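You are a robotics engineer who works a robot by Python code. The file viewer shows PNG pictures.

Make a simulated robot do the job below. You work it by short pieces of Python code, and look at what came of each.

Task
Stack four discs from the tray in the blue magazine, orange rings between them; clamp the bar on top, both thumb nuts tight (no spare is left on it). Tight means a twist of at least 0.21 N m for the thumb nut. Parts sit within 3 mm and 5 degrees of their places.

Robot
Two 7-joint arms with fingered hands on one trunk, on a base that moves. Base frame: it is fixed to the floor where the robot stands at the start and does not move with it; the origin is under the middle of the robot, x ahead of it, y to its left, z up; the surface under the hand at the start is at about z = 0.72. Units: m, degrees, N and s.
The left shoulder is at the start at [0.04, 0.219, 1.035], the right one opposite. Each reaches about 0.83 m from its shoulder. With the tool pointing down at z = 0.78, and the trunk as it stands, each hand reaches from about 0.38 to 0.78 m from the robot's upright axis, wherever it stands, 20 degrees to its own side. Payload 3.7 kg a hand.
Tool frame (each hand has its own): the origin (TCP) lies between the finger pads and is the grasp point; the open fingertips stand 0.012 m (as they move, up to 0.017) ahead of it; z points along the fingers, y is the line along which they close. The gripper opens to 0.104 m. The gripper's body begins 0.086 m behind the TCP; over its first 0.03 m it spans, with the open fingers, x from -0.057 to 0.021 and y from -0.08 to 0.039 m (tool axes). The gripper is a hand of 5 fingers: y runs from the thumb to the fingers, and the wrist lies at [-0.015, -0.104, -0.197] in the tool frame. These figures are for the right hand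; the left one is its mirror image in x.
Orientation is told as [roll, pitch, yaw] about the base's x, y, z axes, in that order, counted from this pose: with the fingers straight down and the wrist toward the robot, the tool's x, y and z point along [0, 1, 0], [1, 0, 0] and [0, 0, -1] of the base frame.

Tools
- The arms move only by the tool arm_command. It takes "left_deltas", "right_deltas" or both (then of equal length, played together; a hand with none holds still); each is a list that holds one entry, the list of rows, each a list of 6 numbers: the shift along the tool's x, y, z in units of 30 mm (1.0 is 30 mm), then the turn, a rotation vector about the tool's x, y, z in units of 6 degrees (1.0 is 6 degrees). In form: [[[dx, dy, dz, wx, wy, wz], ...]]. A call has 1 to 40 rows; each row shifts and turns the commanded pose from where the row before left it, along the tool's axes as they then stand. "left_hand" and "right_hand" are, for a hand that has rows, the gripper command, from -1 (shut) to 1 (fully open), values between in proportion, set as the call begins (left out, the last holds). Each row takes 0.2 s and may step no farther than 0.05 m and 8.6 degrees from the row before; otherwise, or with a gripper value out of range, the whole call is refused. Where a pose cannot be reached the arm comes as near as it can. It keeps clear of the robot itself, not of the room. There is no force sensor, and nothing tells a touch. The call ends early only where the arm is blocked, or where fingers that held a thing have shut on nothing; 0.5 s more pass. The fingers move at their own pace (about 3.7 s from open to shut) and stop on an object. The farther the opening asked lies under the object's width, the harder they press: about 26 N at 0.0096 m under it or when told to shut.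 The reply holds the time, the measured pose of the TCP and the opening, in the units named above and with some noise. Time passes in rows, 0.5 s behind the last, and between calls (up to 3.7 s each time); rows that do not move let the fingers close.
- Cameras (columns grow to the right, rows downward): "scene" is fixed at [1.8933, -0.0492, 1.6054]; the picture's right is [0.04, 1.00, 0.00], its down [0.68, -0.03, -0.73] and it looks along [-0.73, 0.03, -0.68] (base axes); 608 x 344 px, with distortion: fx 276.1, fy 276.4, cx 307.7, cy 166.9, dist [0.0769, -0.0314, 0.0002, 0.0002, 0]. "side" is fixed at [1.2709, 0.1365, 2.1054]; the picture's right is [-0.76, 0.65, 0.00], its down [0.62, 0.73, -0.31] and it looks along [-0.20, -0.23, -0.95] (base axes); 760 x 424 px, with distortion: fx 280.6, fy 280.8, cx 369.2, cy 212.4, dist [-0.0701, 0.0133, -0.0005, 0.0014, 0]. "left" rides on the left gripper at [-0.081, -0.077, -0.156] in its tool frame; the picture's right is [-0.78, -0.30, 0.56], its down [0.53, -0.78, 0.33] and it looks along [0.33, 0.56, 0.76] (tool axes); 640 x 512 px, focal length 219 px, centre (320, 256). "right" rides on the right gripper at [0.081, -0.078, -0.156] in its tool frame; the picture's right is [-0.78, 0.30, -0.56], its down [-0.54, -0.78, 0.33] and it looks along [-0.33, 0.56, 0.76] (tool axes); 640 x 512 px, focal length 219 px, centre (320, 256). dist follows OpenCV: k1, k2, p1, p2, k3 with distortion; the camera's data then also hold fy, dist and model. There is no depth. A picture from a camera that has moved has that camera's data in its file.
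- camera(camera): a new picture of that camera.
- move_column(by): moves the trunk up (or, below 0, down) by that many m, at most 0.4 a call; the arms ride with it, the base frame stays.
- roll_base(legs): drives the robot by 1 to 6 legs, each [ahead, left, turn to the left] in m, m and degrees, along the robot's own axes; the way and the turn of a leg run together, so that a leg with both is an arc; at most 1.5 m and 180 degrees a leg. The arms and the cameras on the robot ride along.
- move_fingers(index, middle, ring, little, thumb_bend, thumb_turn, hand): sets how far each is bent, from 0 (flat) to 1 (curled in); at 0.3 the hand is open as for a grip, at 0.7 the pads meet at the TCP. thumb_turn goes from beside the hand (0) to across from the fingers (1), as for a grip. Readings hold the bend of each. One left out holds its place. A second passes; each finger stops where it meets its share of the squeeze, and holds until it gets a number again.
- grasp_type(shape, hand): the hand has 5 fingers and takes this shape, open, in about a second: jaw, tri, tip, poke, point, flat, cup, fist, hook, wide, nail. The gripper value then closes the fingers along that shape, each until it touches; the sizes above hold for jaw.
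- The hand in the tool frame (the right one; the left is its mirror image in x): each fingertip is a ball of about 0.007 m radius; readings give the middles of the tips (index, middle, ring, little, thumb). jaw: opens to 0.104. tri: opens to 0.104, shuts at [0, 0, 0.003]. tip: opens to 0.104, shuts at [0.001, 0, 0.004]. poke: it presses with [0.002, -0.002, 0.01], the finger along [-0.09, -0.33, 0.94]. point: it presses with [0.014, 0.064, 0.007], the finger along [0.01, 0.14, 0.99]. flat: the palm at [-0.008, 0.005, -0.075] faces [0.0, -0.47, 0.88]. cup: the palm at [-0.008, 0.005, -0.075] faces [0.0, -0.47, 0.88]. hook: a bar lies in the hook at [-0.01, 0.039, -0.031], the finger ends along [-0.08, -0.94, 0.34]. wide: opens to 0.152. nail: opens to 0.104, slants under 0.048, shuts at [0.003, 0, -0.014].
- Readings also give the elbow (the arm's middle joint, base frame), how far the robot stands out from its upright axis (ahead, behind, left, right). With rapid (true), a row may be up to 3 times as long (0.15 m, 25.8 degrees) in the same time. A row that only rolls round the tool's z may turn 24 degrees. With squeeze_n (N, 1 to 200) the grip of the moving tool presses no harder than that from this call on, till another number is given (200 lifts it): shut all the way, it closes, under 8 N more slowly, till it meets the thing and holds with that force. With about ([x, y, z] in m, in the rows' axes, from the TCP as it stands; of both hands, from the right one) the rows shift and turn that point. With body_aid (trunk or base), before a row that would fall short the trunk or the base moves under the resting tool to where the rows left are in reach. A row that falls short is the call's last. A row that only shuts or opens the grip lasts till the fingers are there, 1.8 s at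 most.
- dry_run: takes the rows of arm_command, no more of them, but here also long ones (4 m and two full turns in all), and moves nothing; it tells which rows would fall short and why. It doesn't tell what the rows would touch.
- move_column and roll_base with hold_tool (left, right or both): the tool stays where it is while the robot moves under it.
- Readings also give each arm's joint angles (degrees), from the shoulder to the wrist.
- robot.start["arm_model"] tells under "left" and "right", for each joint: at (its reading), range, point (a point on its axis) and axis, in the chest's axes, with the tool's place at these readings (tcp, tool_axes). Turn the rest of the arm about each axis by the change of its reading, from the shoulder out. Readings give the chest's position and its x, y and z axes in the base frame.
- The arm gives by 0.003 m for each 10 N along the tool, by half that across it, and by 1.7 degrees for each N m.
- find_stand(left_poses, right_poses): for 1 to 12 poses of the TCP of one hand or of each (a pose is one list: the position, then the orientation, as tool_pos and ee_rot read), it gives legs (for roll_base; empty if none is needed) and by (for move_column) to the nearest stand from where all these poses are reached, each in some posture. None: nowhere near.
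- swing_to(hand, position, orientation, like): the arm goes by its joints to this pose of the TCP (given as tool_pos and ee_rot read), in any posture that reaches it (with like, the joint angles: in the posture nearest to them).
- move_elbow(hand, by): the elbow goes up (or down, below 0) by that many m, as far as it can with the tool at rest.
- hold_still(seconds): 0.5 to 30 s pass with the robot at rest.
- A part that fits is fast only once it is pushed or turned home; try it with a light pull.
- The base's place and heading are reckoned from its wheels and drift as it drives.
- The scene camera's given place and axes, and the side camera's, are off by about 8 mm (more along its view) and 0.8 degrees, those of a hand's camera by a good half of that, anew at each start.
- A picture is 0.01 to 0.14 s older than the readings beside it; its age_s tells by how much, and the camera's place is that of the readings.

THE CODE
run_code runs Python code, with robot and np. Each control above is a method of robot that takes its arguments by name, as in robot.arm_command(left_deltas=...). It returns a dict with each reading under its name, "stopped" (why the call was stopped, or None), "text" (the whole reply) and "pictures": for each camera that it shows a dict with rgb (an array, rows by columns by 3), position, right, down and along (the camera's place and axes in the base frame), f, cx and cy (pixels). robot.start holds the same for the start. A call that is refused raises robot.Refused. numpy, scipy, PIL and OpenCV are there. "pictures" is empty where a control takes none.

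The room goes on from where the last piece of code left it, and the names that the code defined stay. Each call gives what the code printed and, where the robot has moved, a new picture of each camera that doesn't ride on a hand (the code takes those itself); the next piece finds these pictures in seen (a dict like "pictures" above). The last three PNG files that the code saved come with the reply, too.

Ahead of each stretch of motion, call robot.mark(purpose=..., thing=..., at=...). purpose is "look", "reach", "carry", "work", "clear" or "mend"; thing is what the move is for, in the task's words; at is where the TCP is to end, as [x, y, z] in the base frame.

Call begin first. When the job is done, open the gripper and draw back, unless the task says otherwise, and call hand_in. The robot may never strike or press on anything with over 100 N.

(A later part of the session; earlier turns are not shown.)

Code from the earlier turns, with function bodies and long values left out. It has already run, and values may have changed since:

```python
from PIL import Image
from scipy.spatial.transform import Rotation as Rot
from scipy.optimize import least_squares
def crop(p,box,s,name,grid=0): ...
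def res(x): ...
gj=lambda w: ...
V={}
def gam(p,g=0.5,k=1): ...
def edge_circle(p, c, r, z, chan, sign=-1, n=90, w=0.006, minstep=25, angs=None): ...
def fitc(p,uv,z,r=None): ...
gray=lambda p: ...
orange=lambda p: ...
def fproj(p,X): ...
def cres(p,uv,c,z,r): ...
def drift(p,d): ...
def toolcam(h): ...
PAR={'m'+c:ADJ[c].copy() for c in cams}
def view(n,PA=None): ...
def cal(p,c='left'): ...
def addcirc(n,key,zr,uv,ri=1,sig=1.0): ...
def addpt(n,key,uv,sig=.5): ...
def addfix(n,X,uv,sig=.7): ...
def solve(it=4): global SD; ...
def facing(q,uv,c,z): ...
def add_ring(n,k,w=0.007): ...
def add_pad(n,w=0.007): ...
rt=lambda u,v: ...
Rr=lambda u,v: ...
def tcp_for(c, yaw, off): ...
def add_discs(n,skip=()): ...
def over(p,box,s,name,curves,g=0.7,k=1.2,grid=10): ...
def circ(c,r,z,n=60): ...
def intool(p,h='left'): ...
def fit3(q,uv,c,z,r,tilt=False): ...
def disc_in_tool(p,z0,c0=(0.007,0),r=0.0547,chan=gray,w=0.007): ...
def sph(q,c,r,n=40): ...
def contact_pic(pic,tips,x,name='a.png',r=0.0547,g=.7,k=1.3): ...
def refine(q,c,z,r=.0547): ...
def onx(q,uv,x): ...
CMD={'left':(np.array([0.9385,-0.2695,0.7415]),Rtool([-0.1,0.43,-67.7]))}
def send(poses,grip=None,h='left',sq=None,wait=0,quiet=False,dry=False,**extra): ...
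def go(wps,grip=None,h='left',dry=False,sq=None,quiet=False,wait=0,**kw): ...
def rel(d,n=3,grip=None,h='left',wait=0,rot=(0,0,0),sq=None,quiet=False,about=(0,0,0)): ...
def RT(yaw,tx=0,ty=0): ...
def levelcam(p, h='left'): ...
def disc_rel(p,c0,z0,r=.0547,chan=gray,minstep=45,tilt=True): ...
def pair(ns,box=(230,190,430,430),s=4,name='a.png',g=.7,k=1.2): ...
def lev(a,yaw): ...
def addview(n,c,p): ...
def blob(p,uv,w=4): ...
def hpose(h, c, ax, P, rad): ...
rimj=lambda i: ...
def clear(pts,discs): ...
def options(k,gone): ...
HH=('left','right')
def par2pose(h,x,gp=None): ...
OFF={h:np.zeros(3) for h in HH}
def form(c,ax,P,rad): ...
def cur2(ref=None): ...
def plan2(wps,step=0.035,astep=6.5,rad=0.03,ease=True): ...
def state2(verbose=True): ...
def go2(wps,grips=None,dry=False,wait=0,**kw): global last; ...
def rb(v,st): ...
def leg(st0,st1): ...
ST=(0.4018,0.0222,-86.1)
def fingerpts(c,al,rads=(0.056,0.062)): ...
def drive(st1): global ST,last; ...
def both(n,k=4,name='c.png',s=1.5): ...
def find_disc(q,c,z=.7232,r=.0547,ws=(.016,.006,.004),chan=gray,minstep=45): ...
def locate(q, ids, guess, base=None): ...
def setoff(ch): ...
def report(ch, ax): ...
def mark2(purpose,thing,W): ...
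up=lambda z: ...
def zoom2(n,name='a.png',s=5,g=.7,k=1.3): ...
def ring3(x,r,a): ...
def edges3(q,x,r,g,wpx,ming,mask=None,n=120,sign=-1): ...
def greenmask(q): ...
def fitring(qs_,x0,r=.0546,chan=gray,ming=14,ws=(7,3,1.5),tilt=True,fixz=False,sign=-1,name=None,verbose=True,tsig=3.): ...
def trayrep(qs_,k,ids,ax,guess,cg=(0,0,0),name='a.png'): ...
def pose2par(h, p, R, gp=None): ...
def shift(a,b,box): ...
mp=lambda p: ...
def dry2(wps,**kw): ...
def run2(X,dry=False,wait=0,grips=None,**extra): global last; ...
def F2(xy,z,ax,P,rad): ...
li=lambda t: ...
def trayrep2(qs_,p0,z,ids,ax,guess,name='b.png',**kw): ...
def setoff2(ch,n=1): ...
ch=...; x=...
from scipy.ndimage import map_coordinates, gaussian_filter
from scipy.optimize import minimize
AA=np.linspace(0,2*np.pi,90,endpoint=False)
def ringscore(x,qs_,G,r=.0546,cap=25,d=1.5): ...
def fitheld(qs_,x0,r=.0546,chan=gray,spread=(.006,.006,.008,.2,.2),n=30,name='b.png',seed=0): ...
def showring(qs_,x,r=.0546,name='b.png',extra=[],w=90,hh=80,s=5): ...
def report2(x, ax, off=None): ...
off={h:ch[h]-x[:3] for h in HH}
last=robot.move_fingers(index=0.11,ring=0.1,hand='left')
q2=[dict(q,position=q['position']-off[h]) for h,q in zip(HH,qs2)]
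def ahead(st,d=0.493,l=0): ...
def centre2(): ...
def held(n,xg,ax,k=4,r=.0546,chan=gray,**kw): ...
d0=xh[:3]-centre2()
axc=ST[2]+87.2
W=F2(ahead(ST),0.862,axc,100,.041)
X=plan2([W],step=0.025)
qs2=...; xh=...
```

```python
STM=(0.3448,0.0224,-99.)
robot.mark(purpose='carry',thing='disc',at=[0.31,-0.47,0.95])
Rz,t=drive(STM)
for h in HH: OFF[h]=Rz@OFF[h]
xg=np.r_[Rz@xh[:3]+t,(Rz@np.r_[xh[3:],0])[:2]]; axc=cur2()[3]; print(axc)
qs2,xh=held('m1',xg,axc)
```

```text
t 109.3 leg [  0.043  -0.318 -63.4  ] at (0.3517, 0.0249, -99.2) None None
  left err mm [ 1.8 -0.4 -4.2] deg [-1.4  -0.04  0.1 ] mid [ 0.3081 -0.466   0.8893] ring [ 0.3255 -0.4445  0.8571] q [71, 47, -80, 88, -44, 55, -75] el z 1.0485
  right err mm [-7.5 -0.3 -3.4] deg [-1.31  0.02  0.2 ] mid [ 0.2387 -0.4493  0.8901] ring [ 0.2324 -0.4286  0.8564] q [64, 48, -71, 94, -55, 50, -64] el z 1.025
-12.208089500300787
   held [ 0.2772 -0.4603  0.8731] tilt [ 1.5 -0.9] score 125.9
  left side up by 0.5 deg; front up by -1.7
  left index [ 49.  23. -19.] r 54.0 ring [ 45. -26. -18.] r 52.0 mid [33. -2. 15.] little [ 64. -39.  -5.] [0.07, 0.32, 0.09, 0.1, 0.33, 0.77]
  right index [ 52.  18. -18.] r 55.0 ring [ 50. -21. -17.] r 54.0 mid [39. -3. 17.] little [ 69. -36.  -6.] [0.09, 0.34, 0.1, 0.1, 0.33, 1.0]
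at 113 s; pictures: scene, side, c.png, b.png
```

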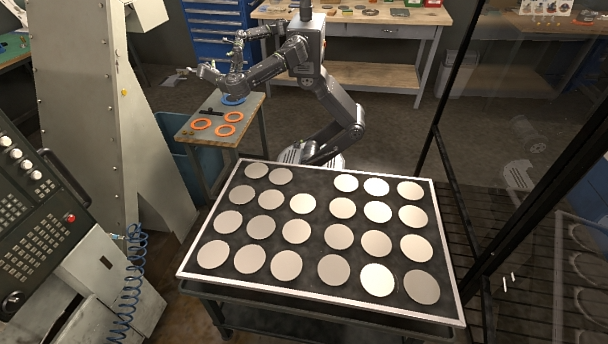

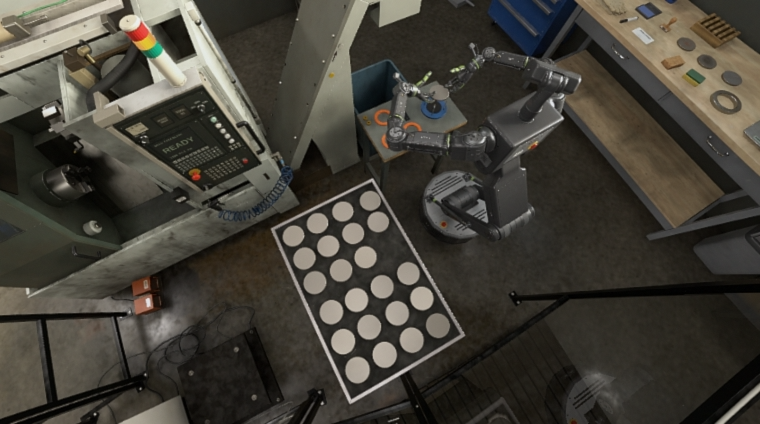

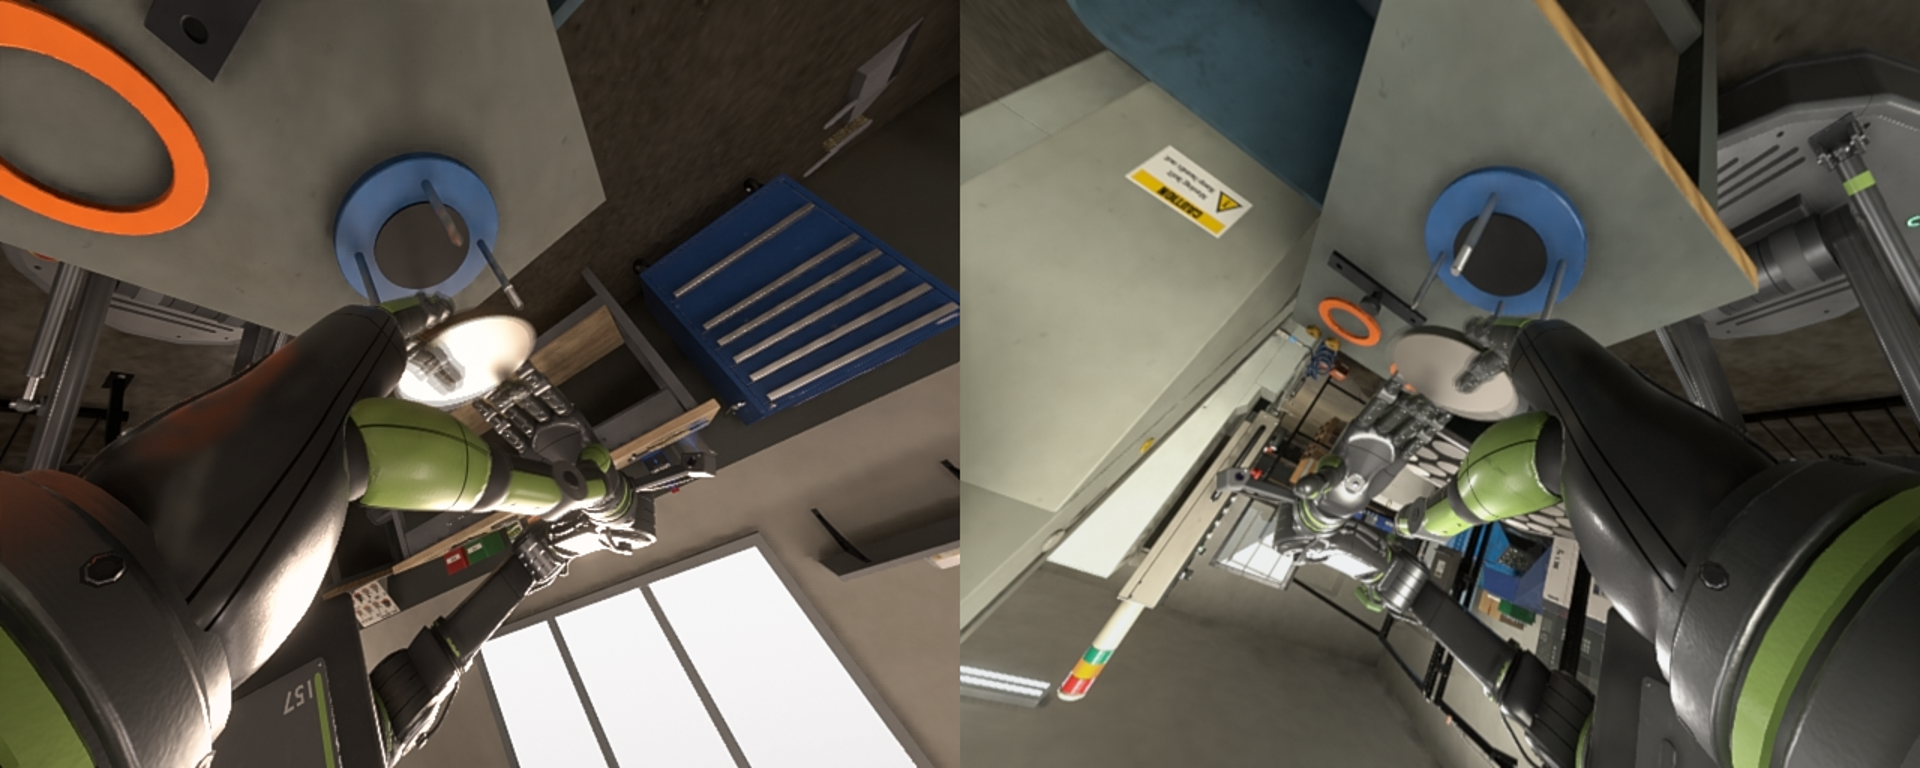

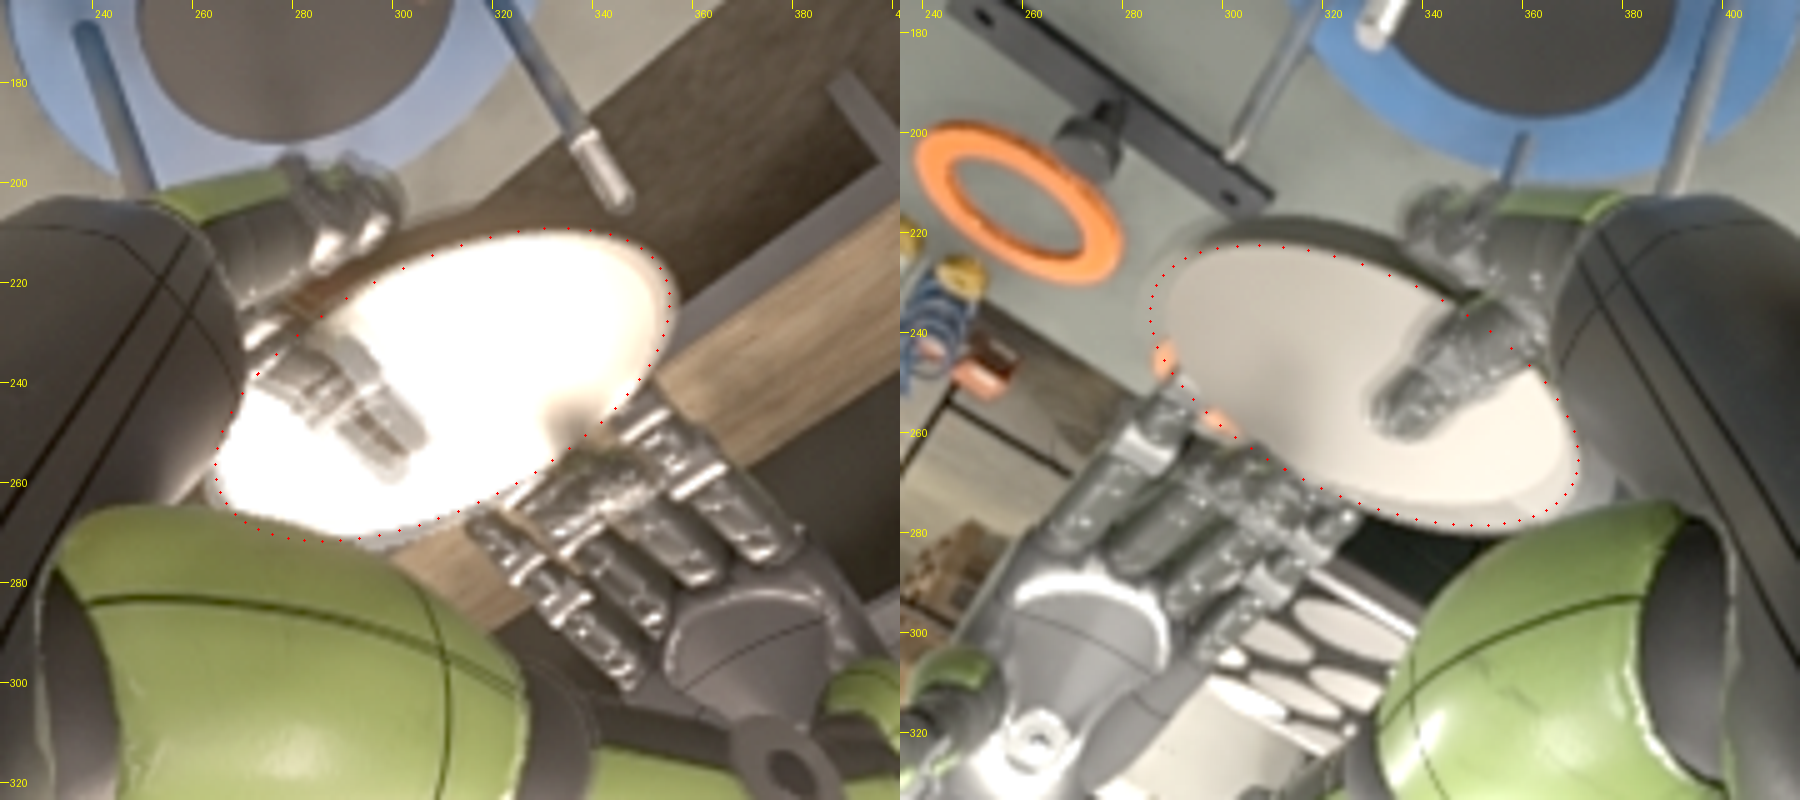

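```python
for i in range(3):
    r=robot.camera(camera='left'); print([ (k,r[k]) for k in r if k in('time','left_fingertips','right_fingertips','left_tool_pos','right_tool_pos')])
print(r.keys())
qs2=both('m2',k=6)
Image.fromarray(np.hstack([np.array(crop(gam(V['m2L'],.8,1.1),(200,90,380,290),5,'a.png',20)),np.array(crop(gam(V['m2R'],.8,1.1),(260,90,440,290),5,'a.png',20))])).save('a.png')
print({k:np.round(v,4) for k,v in PAR.items()})
```

```text
[]
[]
[]
dict_keys(['stopped', 'text', 'taken', 'pictures'])
{'mscene': array([ 0.0012, -0.005 ,  0.0028,  0.0029, -0.0078,  0.0035]), 'mside': array([-0.0006, -0.0008, -0.0016,  0.0036, -0.0017, -0.0017]), 'mleft': array([-0.0041,  0.0027,  0.0137, -0.0084,  0.0044,  0.0099]), 'mright': array([ 0.002 , -0.0002,  0.002 ,  0.0079,  0.0037,  0.0057]), 'drift': array([-0.0043, -0.0004,  0.0089]), 'pp': array([-0.0004, -0.0002]), 'v0left': array([-0.0001, -0.0001,  0.0001,  0.0006, -0.0008,  0.0005]), 'v0right': array([ 0.    ,  0.0001, -0.    ,  0.0001, -0.    , -0.0005]), 'v1L': array([-0.    ,  0.0003,  0.0002, -0.0005, -0.0005, -0.0001]), 'v1R': array([ 0.0002, -0.0001, -0.    ,  0.0002,  0.0003,  0.0007]), 'vd1a': array([-0.0005, -0.0003, -0.0001,  0.0009,  0.0007,  0.0003]), 'dzr': array([0.7232, 0.0545]), 'D0': array([1.4913, 0.3308]), 'D1': array([1.3563, 0.359 ]), 'D2': array([1.4667, 0.1965]), 'D3': array([1.2203, 0.3911]), 'D4': array([1.3347, 0.2234]), 'D5': array([1.0852, 0.4225]), 'D6': array([1.1938, 0.2603]), 'D7': array([1.4293, 0.0594]), 'D8': array([1.3032, 0.0916]), 'D9': array([1.0594, 0.2844]), 'D10': array([1.1701, 0.1224]), 'D11': array([ 1.4085, -0.099 ]), 'D12': array([1.0313, 0.1559]), 'D13': array([ 1.2739, -0.0649]), 'D14': array([ 1.379 , -0.2264]), 'D15': array([ 1.1411, -0.0387]), 'D16': array([ 1.2498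, -0.2007]), 'D17': array([ 0.9969, -0.0102]), 'D18': array([ 1.3557, -0.3556]), 'D19': array([ 1.1131, -0.1719]), 'D20': array([ 1.2204, -0.3307]), 'D21': array([ 0.9766, -0.1363]), 'D22': array([ 1.0813, -0.2973]), 'D23': array([ 0.9435, -0.2679]), 'rzr': array([0.729 , 0.054 , 0.0376]), 'pzr': array([0.7361, 0.046 ]), 'M': array([ 0.2669, -0.4634]), 'R0': array([ 0.4743, -0.4285]), 'R1': array([ 0.6092, -0.455 ]), 'R2': array([ 0.541 , -0.6014]), 'At': array([ 0.3164, -0.4312,  0.8268]), 'Ab': array([ 0.3163, -0.4311,  0.7338]), 'Bt': array([ 0.2178, -0.4961,  0.8266]), 'Bb': array([ 0.2177, -0.4961,  0.7337]), 'Dt': array([ 0.2991, -0.513 ,  0.8117]), 'Db': array([ 0.2994, -0.5123,  0.7334]), 'Ct': array([ 0.2343, -0.414 ,  0.8113]), 'Cb': array([ 0.2342, -0.4135,  0.7338]), 'h1': array([ 0.4391, -0.5106,  0.7297]), 'h2': array([ 0.4128, -0.6252,  0.7297]), 'kn': array([ 0.4258, -0.5669,  0.757 ]), 'T1': array([ 0.1031, -0.6051,  0.7231]), 'T2': array([ 0.1725, -0.2744,  0.7233]), 'T3': array([ 0.7199, -0.3866,  0.7199]), 'N1': array([ 0.6289, -0.6649,  0.7353]), 'N2': array([ 0.6351, -0.6262,  0.7342]), 'vd1b': array([-0.0004,  0.0014,  0.0002, -0.001 , -0.0001, -0.0008]), 'vd1c': array([ 0.0012, -0.0003, -0.0001,  0.    ,  0.0009,  0.0001]), 'vd1e': array([ 0.0001, -0.0003,  0.0002, -0.0001,  0.0004, -0.0001]), 'vd1n': array([-0.0002, -0.0005, -0.0002, -0.0001, -0.0004,  0.0005]), 'sp1': array([ 1.048 , -0.1517,  0.7136]), 'sp2': array([ 0.9042, -0.2049,  0.7195])}
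at 113 s; pictures: c.png, a.png
```

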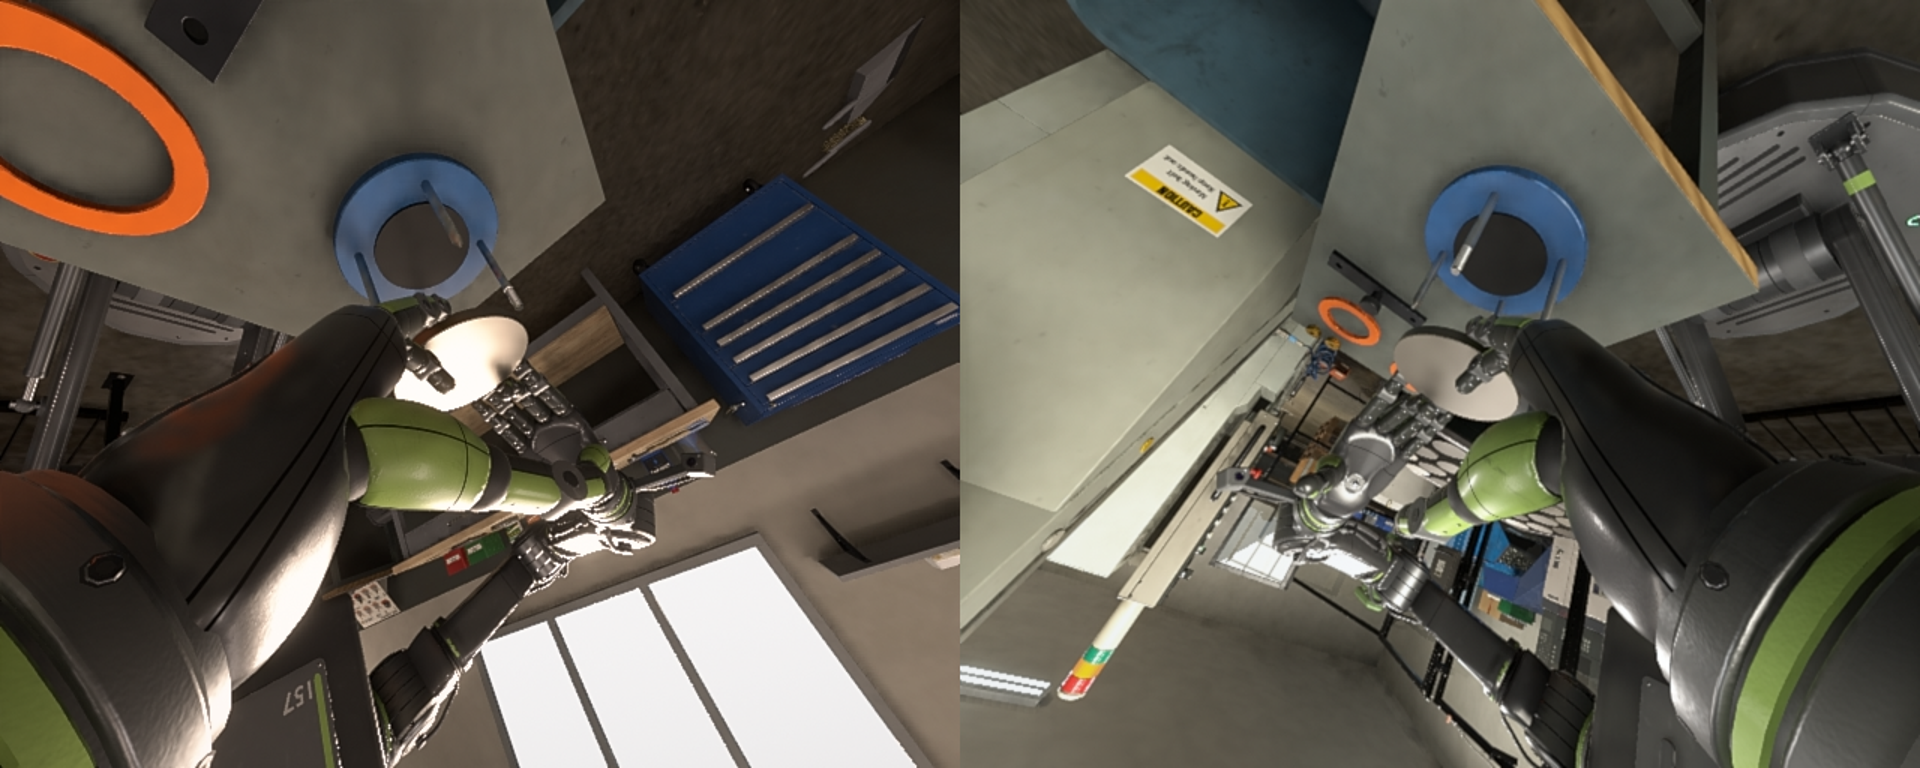

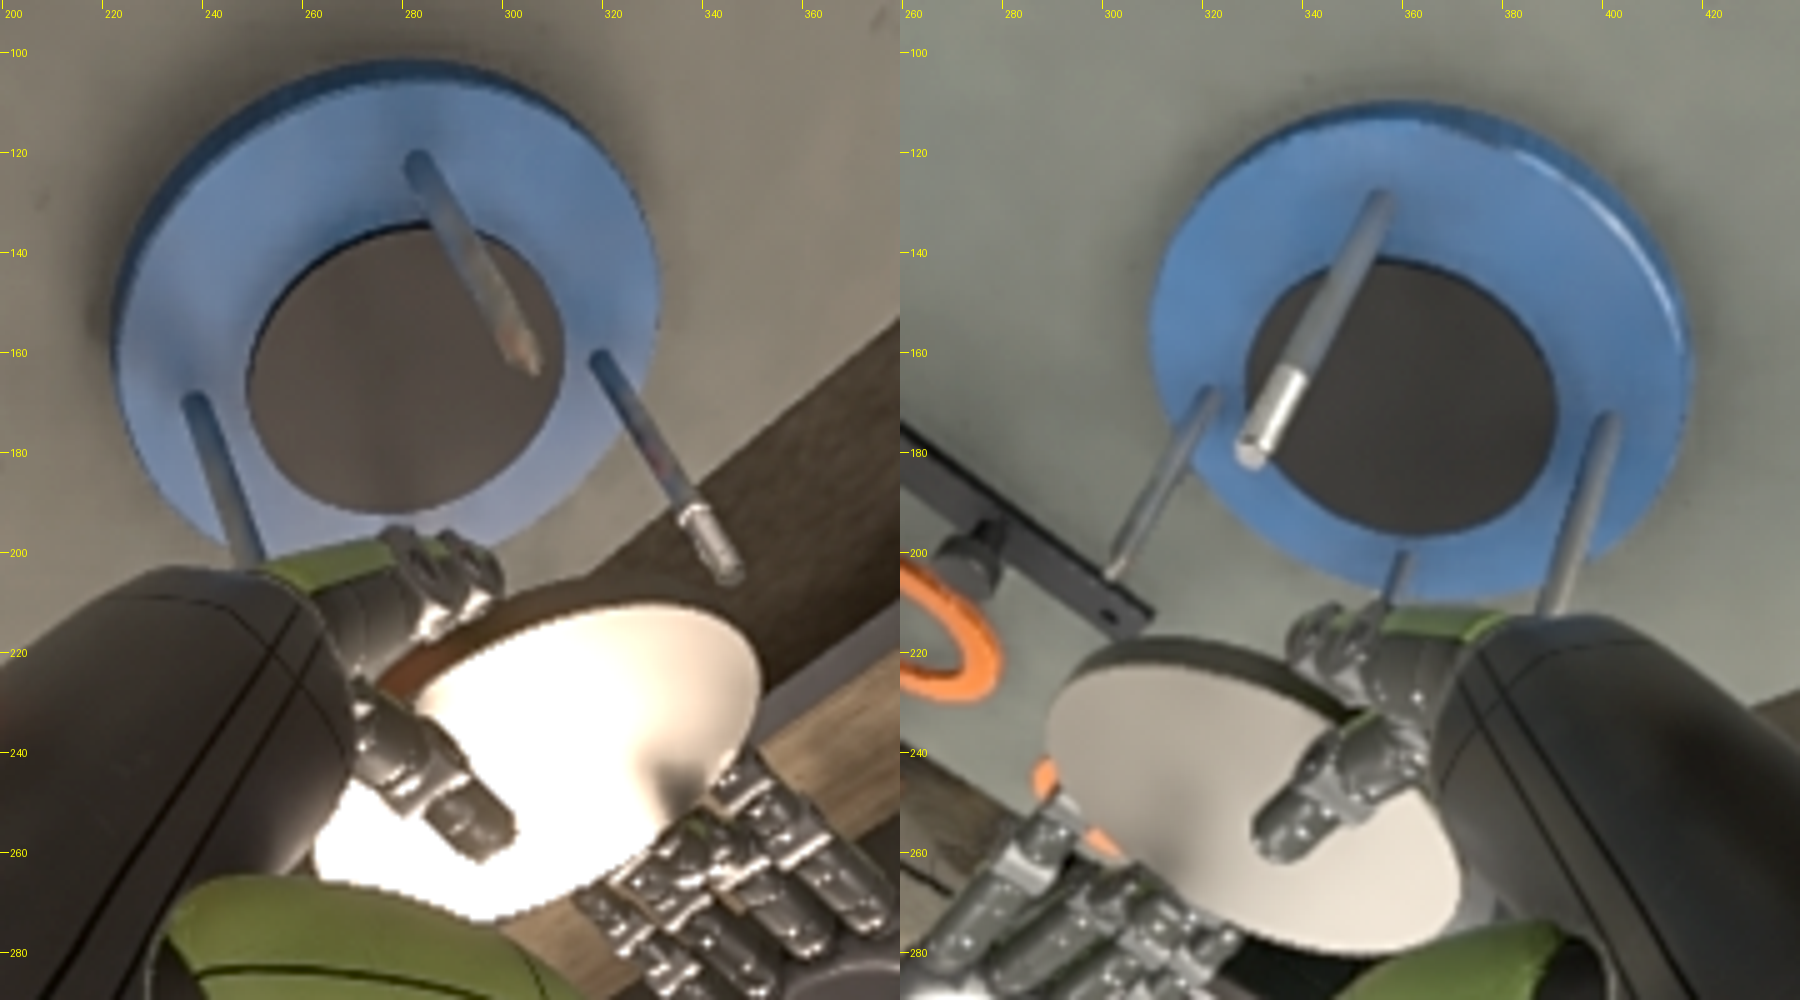

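```python
blue=lambda q:(lambda im:150*(im[...,2]-im[...,0])/(im.mean(2)+30))(q['rgb'].astype(float))
M0=np.r_[PAR['M'],0.7361]; MP={k:PAR[k]-M0 for k in('At','Bt','Ct','Dt','Ab','Bb','Cb','Db')}; print({k:(v*1e3).round(1) for k,v in MP.items()})
PL=np.array([0.078,-0.0025,-0.0135])
def hullpts(q,m,pl,n=120):
    a=np.linspace(0,2*np.pi,n,endpoint=False); c=fproj(q,m+up((pl[1]+pl[2])/2))[0]; out=[]
    U=[fproj(q,ring3(m+up(z),pl[0],a)) for z in pl[1:]]; t=np.roll(U[0],-1,0)-np.roll(U[0],1,0); N=np.c_[t[:,1],-t[:,0]]; N/=np.linalg.norm(N,axis=1)[:,None]; N*=np.sign(((U[0]-c)*N).sum(1))[:,None]
    sel=((U[1]-U[0])*N).sum(1)>0; return np.where(sel[:,None],U[1],U[0]),N,sel
def edges_n(g,P_,N,wpx,ming):
    ts=np.arange(-wpx-1.5,wpx+1.51,.25); out=[]
    for k in range(len(P_)):
        uv=P_[k]+ts[:,None]*N[k]
        if uv.min()<1 or uv[:,0].max()>638 or uv[:,1].max()>510: continue
        v=map_coordinates(g,[uv[:,1],uv[:,0]],order=1); d=v[:-6]-v[6:]; j=d.argmax()
        if d[j]<ming or j<2 or j>len(d)-3: continue
        w=np.clip(d[max(0,j-6):j+7]-.5*d[j],0,None); t=(w*ts[3:-3][max(0,j-6):j+7]).sum()/w.sum(); out.append(np.r_[k,P_[k]+t*N[k],N[k],v[max(j-3,0)]])
    return np.array(out).reshape(-1,6)
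def plate_edges(q,m,w,pl=None):
    P_,N,_=hullpts(q,m,PL if pl is None else pl); e=edges_n(blue(q),P_,N,w,14); return e[e[:,5]>12]
def pres(q,m,e,pl=None): return ((hullpts(q,m,PL if pl is None else pl)[0][e[:,0].astype(int)]-e[:,1:3])*e[:,3:5]).sum(1)
pad={h:fitring([q],M0+[0.003,0.002,0],r=.046,chan=blue,sign=1,tilt=False,ws=(9,4,2))[:3] for h,q in zip(HH,qs2)}
for w in(5,2.5):
    E={h:plate_edges(q,pad[h],w) for h,q in zip(HH,qs2)}
    s_=least_squares(lambda pl:np.concatenate([pres(q,pad[h],E[h],pl) for h,q in zip(HH,qs2)]),PL,x_scale=.001,loss='cauchy',f_scale=.5); PL=s_.x; print(PL,[len(e) for e in E.values()],np.median(abs(s_.fun)))
def fitmag(q,m,ws=(10,4,2)):
    m=np.array(m,float)
    for w in ws:
        e=plate_edges(q,m,w); s_=least_squares(lambda m:pres(q,m,e),m,x_scale=.001,loss='cauchy',f_scale=max(.5,w/6)); m=s_.x
    print('   mag',m,len(e),np.median(abs(s_.fun)).round(2)); return m
mg={h:fitmag(q,M0) for h,q in zip(HH,qs2)}
def magcurves(m): 
    a=np.linspace(0,6.28,14); return [(ring3(m+MP[k],r,a),'lime') for k,r in(('At',.004),('Bt',.004),('Ct',.001),('Dt',.001),('Ab',.003),('Bb',.003),('Cb',.003),('Db',.003))]+[(ring3(m+up(PL[1]),PL[0],np.linspace(0,6.28,70)),'yellow')]
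def showmag(qs_,mg,name='a.png',extra={},dz=0.05):
    ims=[]
    for h,q in zip(HH,qs_):
        cc=fproj(q,mg[h]+up(dz))[0].astype(int); over(q,(cc[0]-90,cc[1]-90,cc[0]+90,cc[1]+90),5,name,magcurves(mg[h])+extra.get(h,[]),grid=20); ims.append(np.array(Image.open(name)))
    Image.fromarray(np.hstack(ims)).save(name)
showmag(qs2,mg)
mm=np.mean([mg[h] for h in HH],0); off={h:mg[h]-mm for h in HH}; q2=[dict(q,position=q['position']-off[h]) for h,q in zip(HH,qs2)]
xh=fitheld(q2,xh); print('disc - mag',((xh[:3]-mm)*1e3).round(1),'cmd centre - mag',((centre2()-mm)*1e3).round(1)); report2(xh,axc,off)
```

```text
{'At': array([49.5, 32.2, 90.7]), 'Bt': array([-49. , -32.6,  90.5]), 'Ct': array([-32.6,  49.4,  75.2]), 'Dt': array([ 32.3, -49.6,  75.6]), 'Ab': array([49.4, 32.4, -2.3]), 'Bb': array([-49.1, -32.7,  -2.4]), 'Cb': array([-32.7,  50. ,  -2.3]), 'Db': array([ 32.5, -48.9,  -2.7])}
   ring fit [ 0.2661 -0.4633  0.7328] tilt [0. 0.] inliers [116]
   ring fit [ 0.2742 -0.4656  0.7292] tilt [-0. -0.] inliers [108]
[ 0.079  -0.0024 -0.0117] [97, 117] 0.25853651188560123
[ 0.079  -0.0024 -0.0117] [95, 116] 0.2399808945861464
   mag [ 0.2653 -0.4627  0.7315] 95 0.13
   mag [ 0.273  -0.4657  0.7305] 116 0.13
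   held [ 0.2776 -0.4555  0.8705] tilt [ 4.1 -0.7] score 128.4
disc - mag [  8.5   8.8 139.5] cmd centre - mag [  7.    3.2 130.2]
Traceback (most recent call last):
  File "code72", line 29, in report2
    o=state2(False); u=np.array([np.cos(np.radians(ax)),np.sin(np.radians(ax)),0]); f=np.array([u[1],-u[0],0]); Rd=Rot.from_rotvec([x[3],x[4],0]).as_matrix()
  File "code40", line 36, in state2
    p,R=now(h); tp=np.array(last[h+'_fingertips']); o[h]=p+tp@R.T
        ~~~^^^
  File "code15", line 9, in now
    def now(h='left'): return tool_of(robot.camera(camera=h)['pictures'][h],h)
                              ~~~~~~~^^^^^^^^^^^^^^^^^^^^^^^^^^^^^^^^^^^^^^^^^
  File "code15", line 8, in tool_of
    R=Rc(p).T@MR[h].T; return p['position']-R@MP[h],R
                                              ~~^^^
KeyError: 'left'
at 113 s; pictures: a.png, b.png
```

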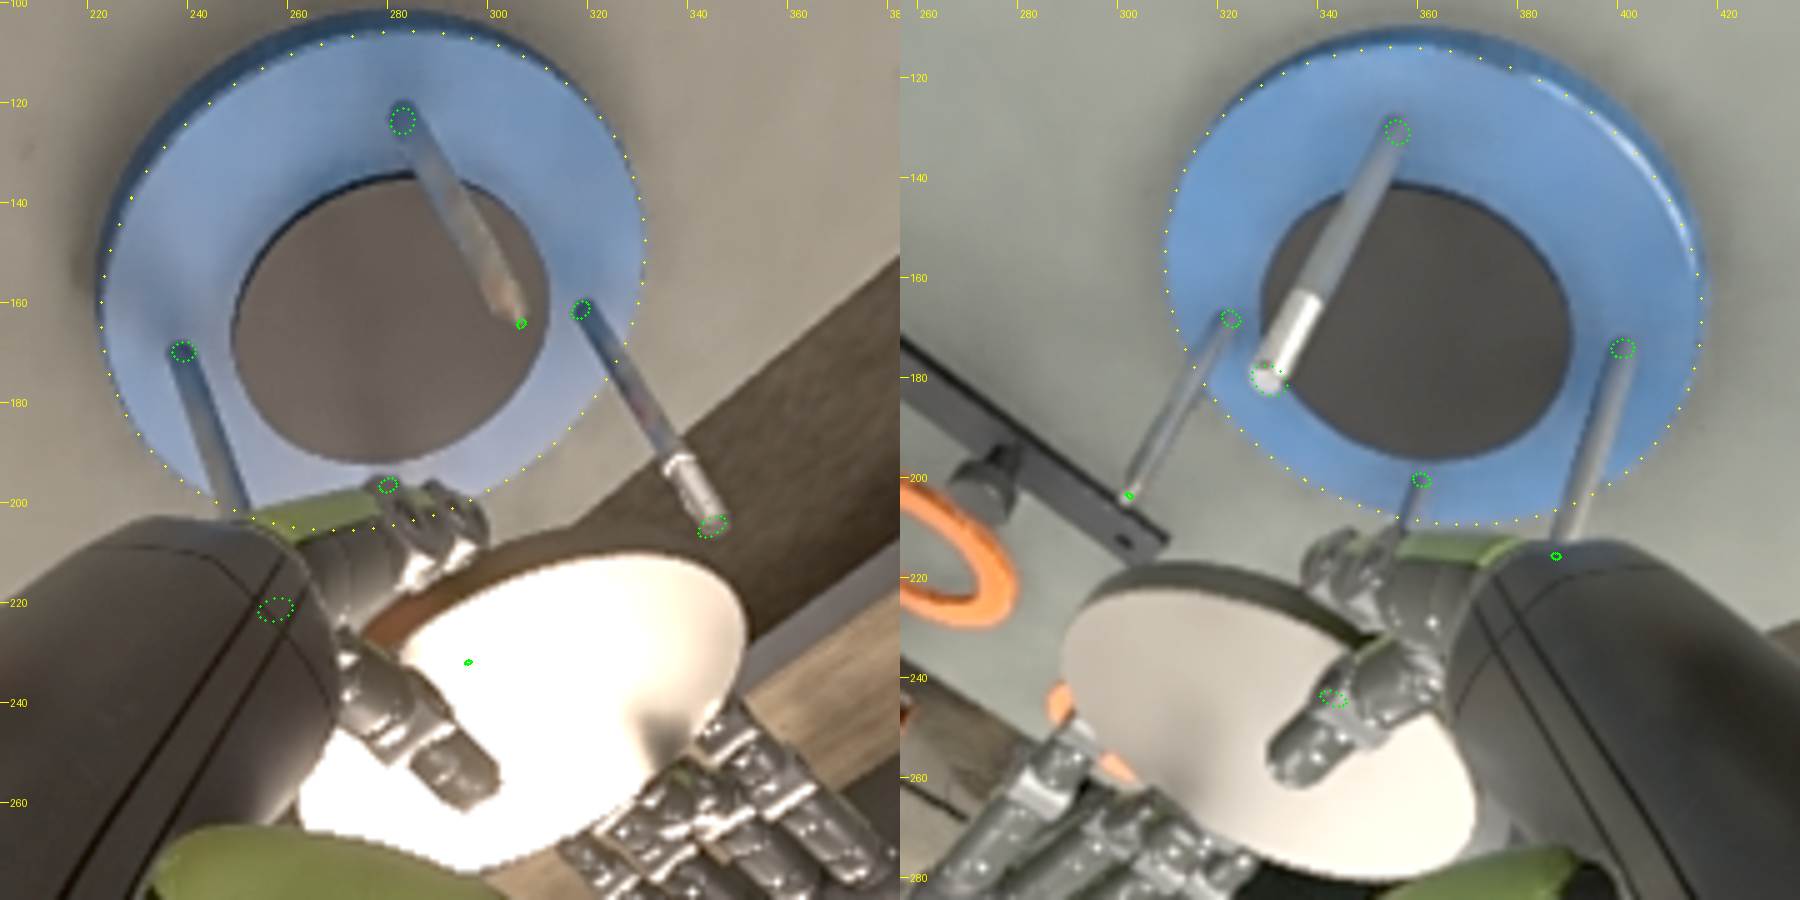

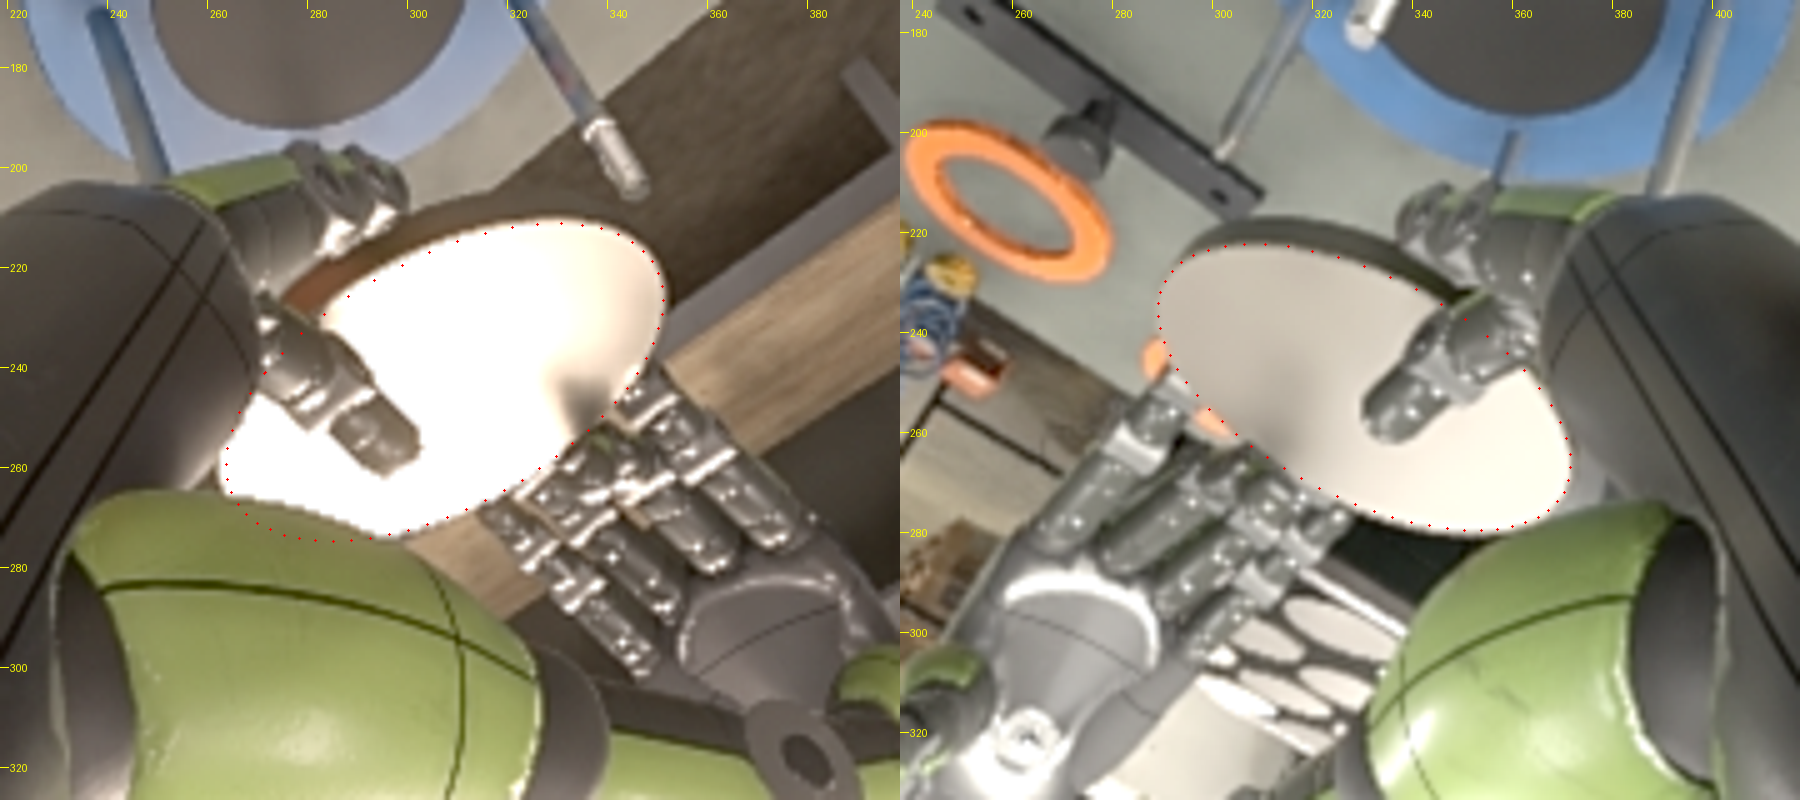

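```python
MG_=MP
import linecache
src=''.join(linecache.getlines('code15')); print(src[:1500])
```

```text
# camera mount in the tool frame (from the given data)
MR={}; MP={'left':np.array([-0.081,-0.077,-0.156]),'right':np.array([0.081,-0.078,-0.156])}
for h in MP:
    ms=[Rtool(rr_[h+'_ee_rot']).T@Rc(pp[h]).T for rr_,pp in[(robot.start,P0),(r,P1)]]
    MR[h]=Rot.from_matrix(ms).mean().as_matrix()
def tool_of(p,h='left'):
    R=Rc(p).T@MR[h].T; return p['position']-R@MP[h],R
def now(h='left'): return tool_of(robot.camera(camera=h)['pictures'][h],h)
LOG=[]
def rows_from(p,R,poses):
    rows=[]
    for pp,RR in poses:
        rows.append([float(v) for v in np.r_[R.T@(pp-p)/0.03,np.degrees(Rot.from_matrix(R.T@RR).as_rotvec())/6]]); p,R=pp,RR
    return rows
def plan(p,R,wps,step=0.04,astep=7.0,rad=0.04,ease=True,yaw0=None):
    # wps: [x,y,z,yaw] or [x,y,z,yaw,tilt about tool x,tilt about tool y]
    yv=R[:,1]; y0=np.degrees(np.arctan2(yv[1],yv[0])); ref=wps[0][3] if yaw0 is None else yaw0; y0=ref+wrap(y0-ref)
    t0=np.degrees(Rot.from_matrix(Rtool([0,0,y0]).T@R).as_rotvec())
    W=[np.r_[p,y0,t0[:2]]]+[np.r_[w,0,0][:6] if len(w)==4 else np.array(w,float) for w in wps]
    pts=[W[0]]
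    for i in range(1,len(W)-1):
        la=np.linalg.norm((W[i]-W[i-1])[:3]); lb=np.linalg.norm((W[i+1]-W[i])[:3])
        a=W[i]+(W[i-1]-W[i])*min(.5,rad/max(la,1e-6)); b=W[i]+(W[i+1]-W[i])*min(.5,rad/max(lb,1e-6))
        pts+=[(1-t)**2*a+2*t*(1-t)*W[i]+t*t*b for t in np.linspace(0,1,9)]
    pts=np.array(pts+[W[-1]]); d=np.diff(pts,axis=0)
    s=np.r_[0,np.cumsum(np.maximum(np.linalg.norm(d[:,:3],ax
at 113 s; pictures: none, as the robot has not moved
```

```python
MP={'left':np.array([-0.081,-0.077,-0.156]),'right':np.array([0.081,-0.078,-0.156])}
PL0=PL.copy()
for k in (0.975,0.98,0.985):
    PL=PL0*k; mg={h:fitmag(q,M0,ws=(6,2)) for h,q in zip(HH,qs2)}; print(k,PL,((mg['left']-mg['right'])*1e3).round(1))
PL=PL0*0.98; mg={h:fitmag(q,M0,ws=(6,2)) for h,q in zip(HH,qs2)}; showmag(qs2,mg)
mm=np.mean([mg[h] for h in HH],0); off={h:mg[h]-mm for h in HH}; q2=[dict(q,position=q['position']-off[h]) for h,q in zip(HH,qs2)]
for r_ in (.0535,.0546,.0555): xh=fitheld(q2,xh,r=r_,name=None,spread=(.002,.002,.002,.03,.03))
xh=fitheld(q2,xh); print('disc - mag',((xh[:3]-mm)*1e3).round(1),'cmd centre - mag',((centre2()-mm)*1e3).round(1)); report2(xh,axc,off); state2();
```

```text
mag [ 0.2701 -0.4657  0.738 ] 95 0.13
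   mag [ 0.2673 -0.4667  0.7371] 115 0.13
0.975 [ 0.077  -0.0023 -0.0114] [2.8 1.  0.9]
   mag [ 0.2691 -0.4651  0.7367] 95 0.13
   mag [ 0.2685 -0.4665  0.7358] 115 0.13
0.98 [ 0.0774 -0.0023 -0.0115] [0.7 1.4 0.9]
   mag [ 0.2682 -0.4645  0.7354] 96 0.12
   mag [ 0.2696 -0.4663  0.7344] 115 0.13
0.985 [ 0.0778 -0.0023 -0.0115] [-1.4  1.8  1. ]
   mag [ 0.2691 -0.4651  0.7367] 95 0.13
   mag [ 0.2685 -0.4665  0.7358] 115 0.13
Traceback (most recent call last):
  File "code79", line 5, in <module>
    PL=PL0*0.98; mg={h:fitmag(q,M0,ws=(6,2)) for h,q in zip(HH,qs2)}; showmag(qs2,mg)
                                                                      ~~~~~~~^^^^^^^^
  File "code77", line 35, in showmag
    cc=fproj(q,mg[h]+up(dz))[0].astype(int); over(q,(cc[0]-90,cc[1]-90,cc[0]+90,cc[1]+90),5,name,magcurves(mg[h])+extra.get(h,[]),grid=20); ims.append(np.array(Image.open(name)))
                                                                                                 ~~~~~~~~~^^^^^^^
  File "code77", line 31, in magcurves
    a=np.linspace(0,6.28,14); return [(ring3(m+MP[k],r,a),'lime') for k,r in(('At',.004),('Bt',.004),('Ct',.001),('Dt',.001),('Ab',.003),('Bb',.003),('Cb',.003),('Db',.003))]+[(ring3(m+up(PL[1]),PL[0],np.linspace(0,6.28,70)),'yellow')]
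                                               ~~^^^
KeyError: 'At'
at 113 s; pictures: none, as the robot has not moved
```

```python
def magcurves(m): 
    a=np.linspace(0,6.28,14); return [(ring3(m+MG_[k],r,a),'lime') for k,r in(('At',.004),('Bt',.004),('Ct',.001),('Dt',.001),('Ab',.003),('Bb',.003),('Cb',.003),('Db',.003))]+[(ring3(m+up(PL[1]),PL[0],np.linspace(0,6.28,70)),'yellow')]
showmag(qs2,mg)
mm=np.mean([mg[h] for h in HH],0); off={h:mg[h]-mm for h in HH}; q2=[dict(q,position=q['position']-off[h]) for h,q in zip(HH,qs2)]
for r_ in (.0535,.0546,.0555): xh=fitheld(q2,xh,r=r_,name=None,spread=(.002,.002,.002,.03,.03))
xh=fitheld(q2,xh); print('disc - mag',((xh[:3]-mm)*1e3).round(1),'cmd centre - mag',((centre2()-mm)*1e3).round(1)); report2(xh,axc,off); state2()
over(qs2[1],(315,145,355,195),20,'c.png',magcurves(mg['right']),grid=5)
```

```text
held [ 0.2771 -0.4572  0.873 ] tilt [ 4.1 -0.7] score 128.3
   held [ 0.2778 -0.4573  0.8736] tilt [ 3.6 -1.5] score 124.6
   held [ 0.2784 -0.4575  0.8736] tilt [ 3.2 -1.3] score 116.1
   held [ 0.2778 -0.4573  0.8736] tilt [ 3.6 -1.5] score 124.6
disc - mag [  9.    8.5 137.4] cmd centre - mag [  7.3   4.8 125. ]
  left side up by 0.7 deg; front up by -3.8
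  left index [ 49.  27. -19.] r 56.0 ring [ 45. -21. -20.] r 50.0 mid [33.  1. 14.] little [ 64. -35.  -8.] [0.07, 0.32, 0.09, 0.1, 0.33, 0.77]
  right index [ 52.  21. -17.] r 56.0 ring [ 50. -18. -17.] r 53.0 mid [39. -1. 17.] little [ 69. -34.  -7.] [0.09, 0.34, 0.1, 0.1, 0.33, 1.0]
  left err mm [ 3.1 -0.2 -4.8] deg [-1.49 -0.07  0.09] mid [ 0.3095 -0.4658  0.8886] ring [ 0.327  -0.4443  0.8564] q [71, 47, -80, 88, -44, 55, -75] el z 1.0485
  right err mm [-6.7 -0.8 -3.4] deg [-1.27  0.12  0.23] mid [ 0.2396 -0.4498  0.8902] ring [ 0.2333 -0.4291  0.8565] q [64, 48, -71, 94, -55, 50, -64] el z 1.025
at 113 s; pictures: a.png, b.png, c.png
```

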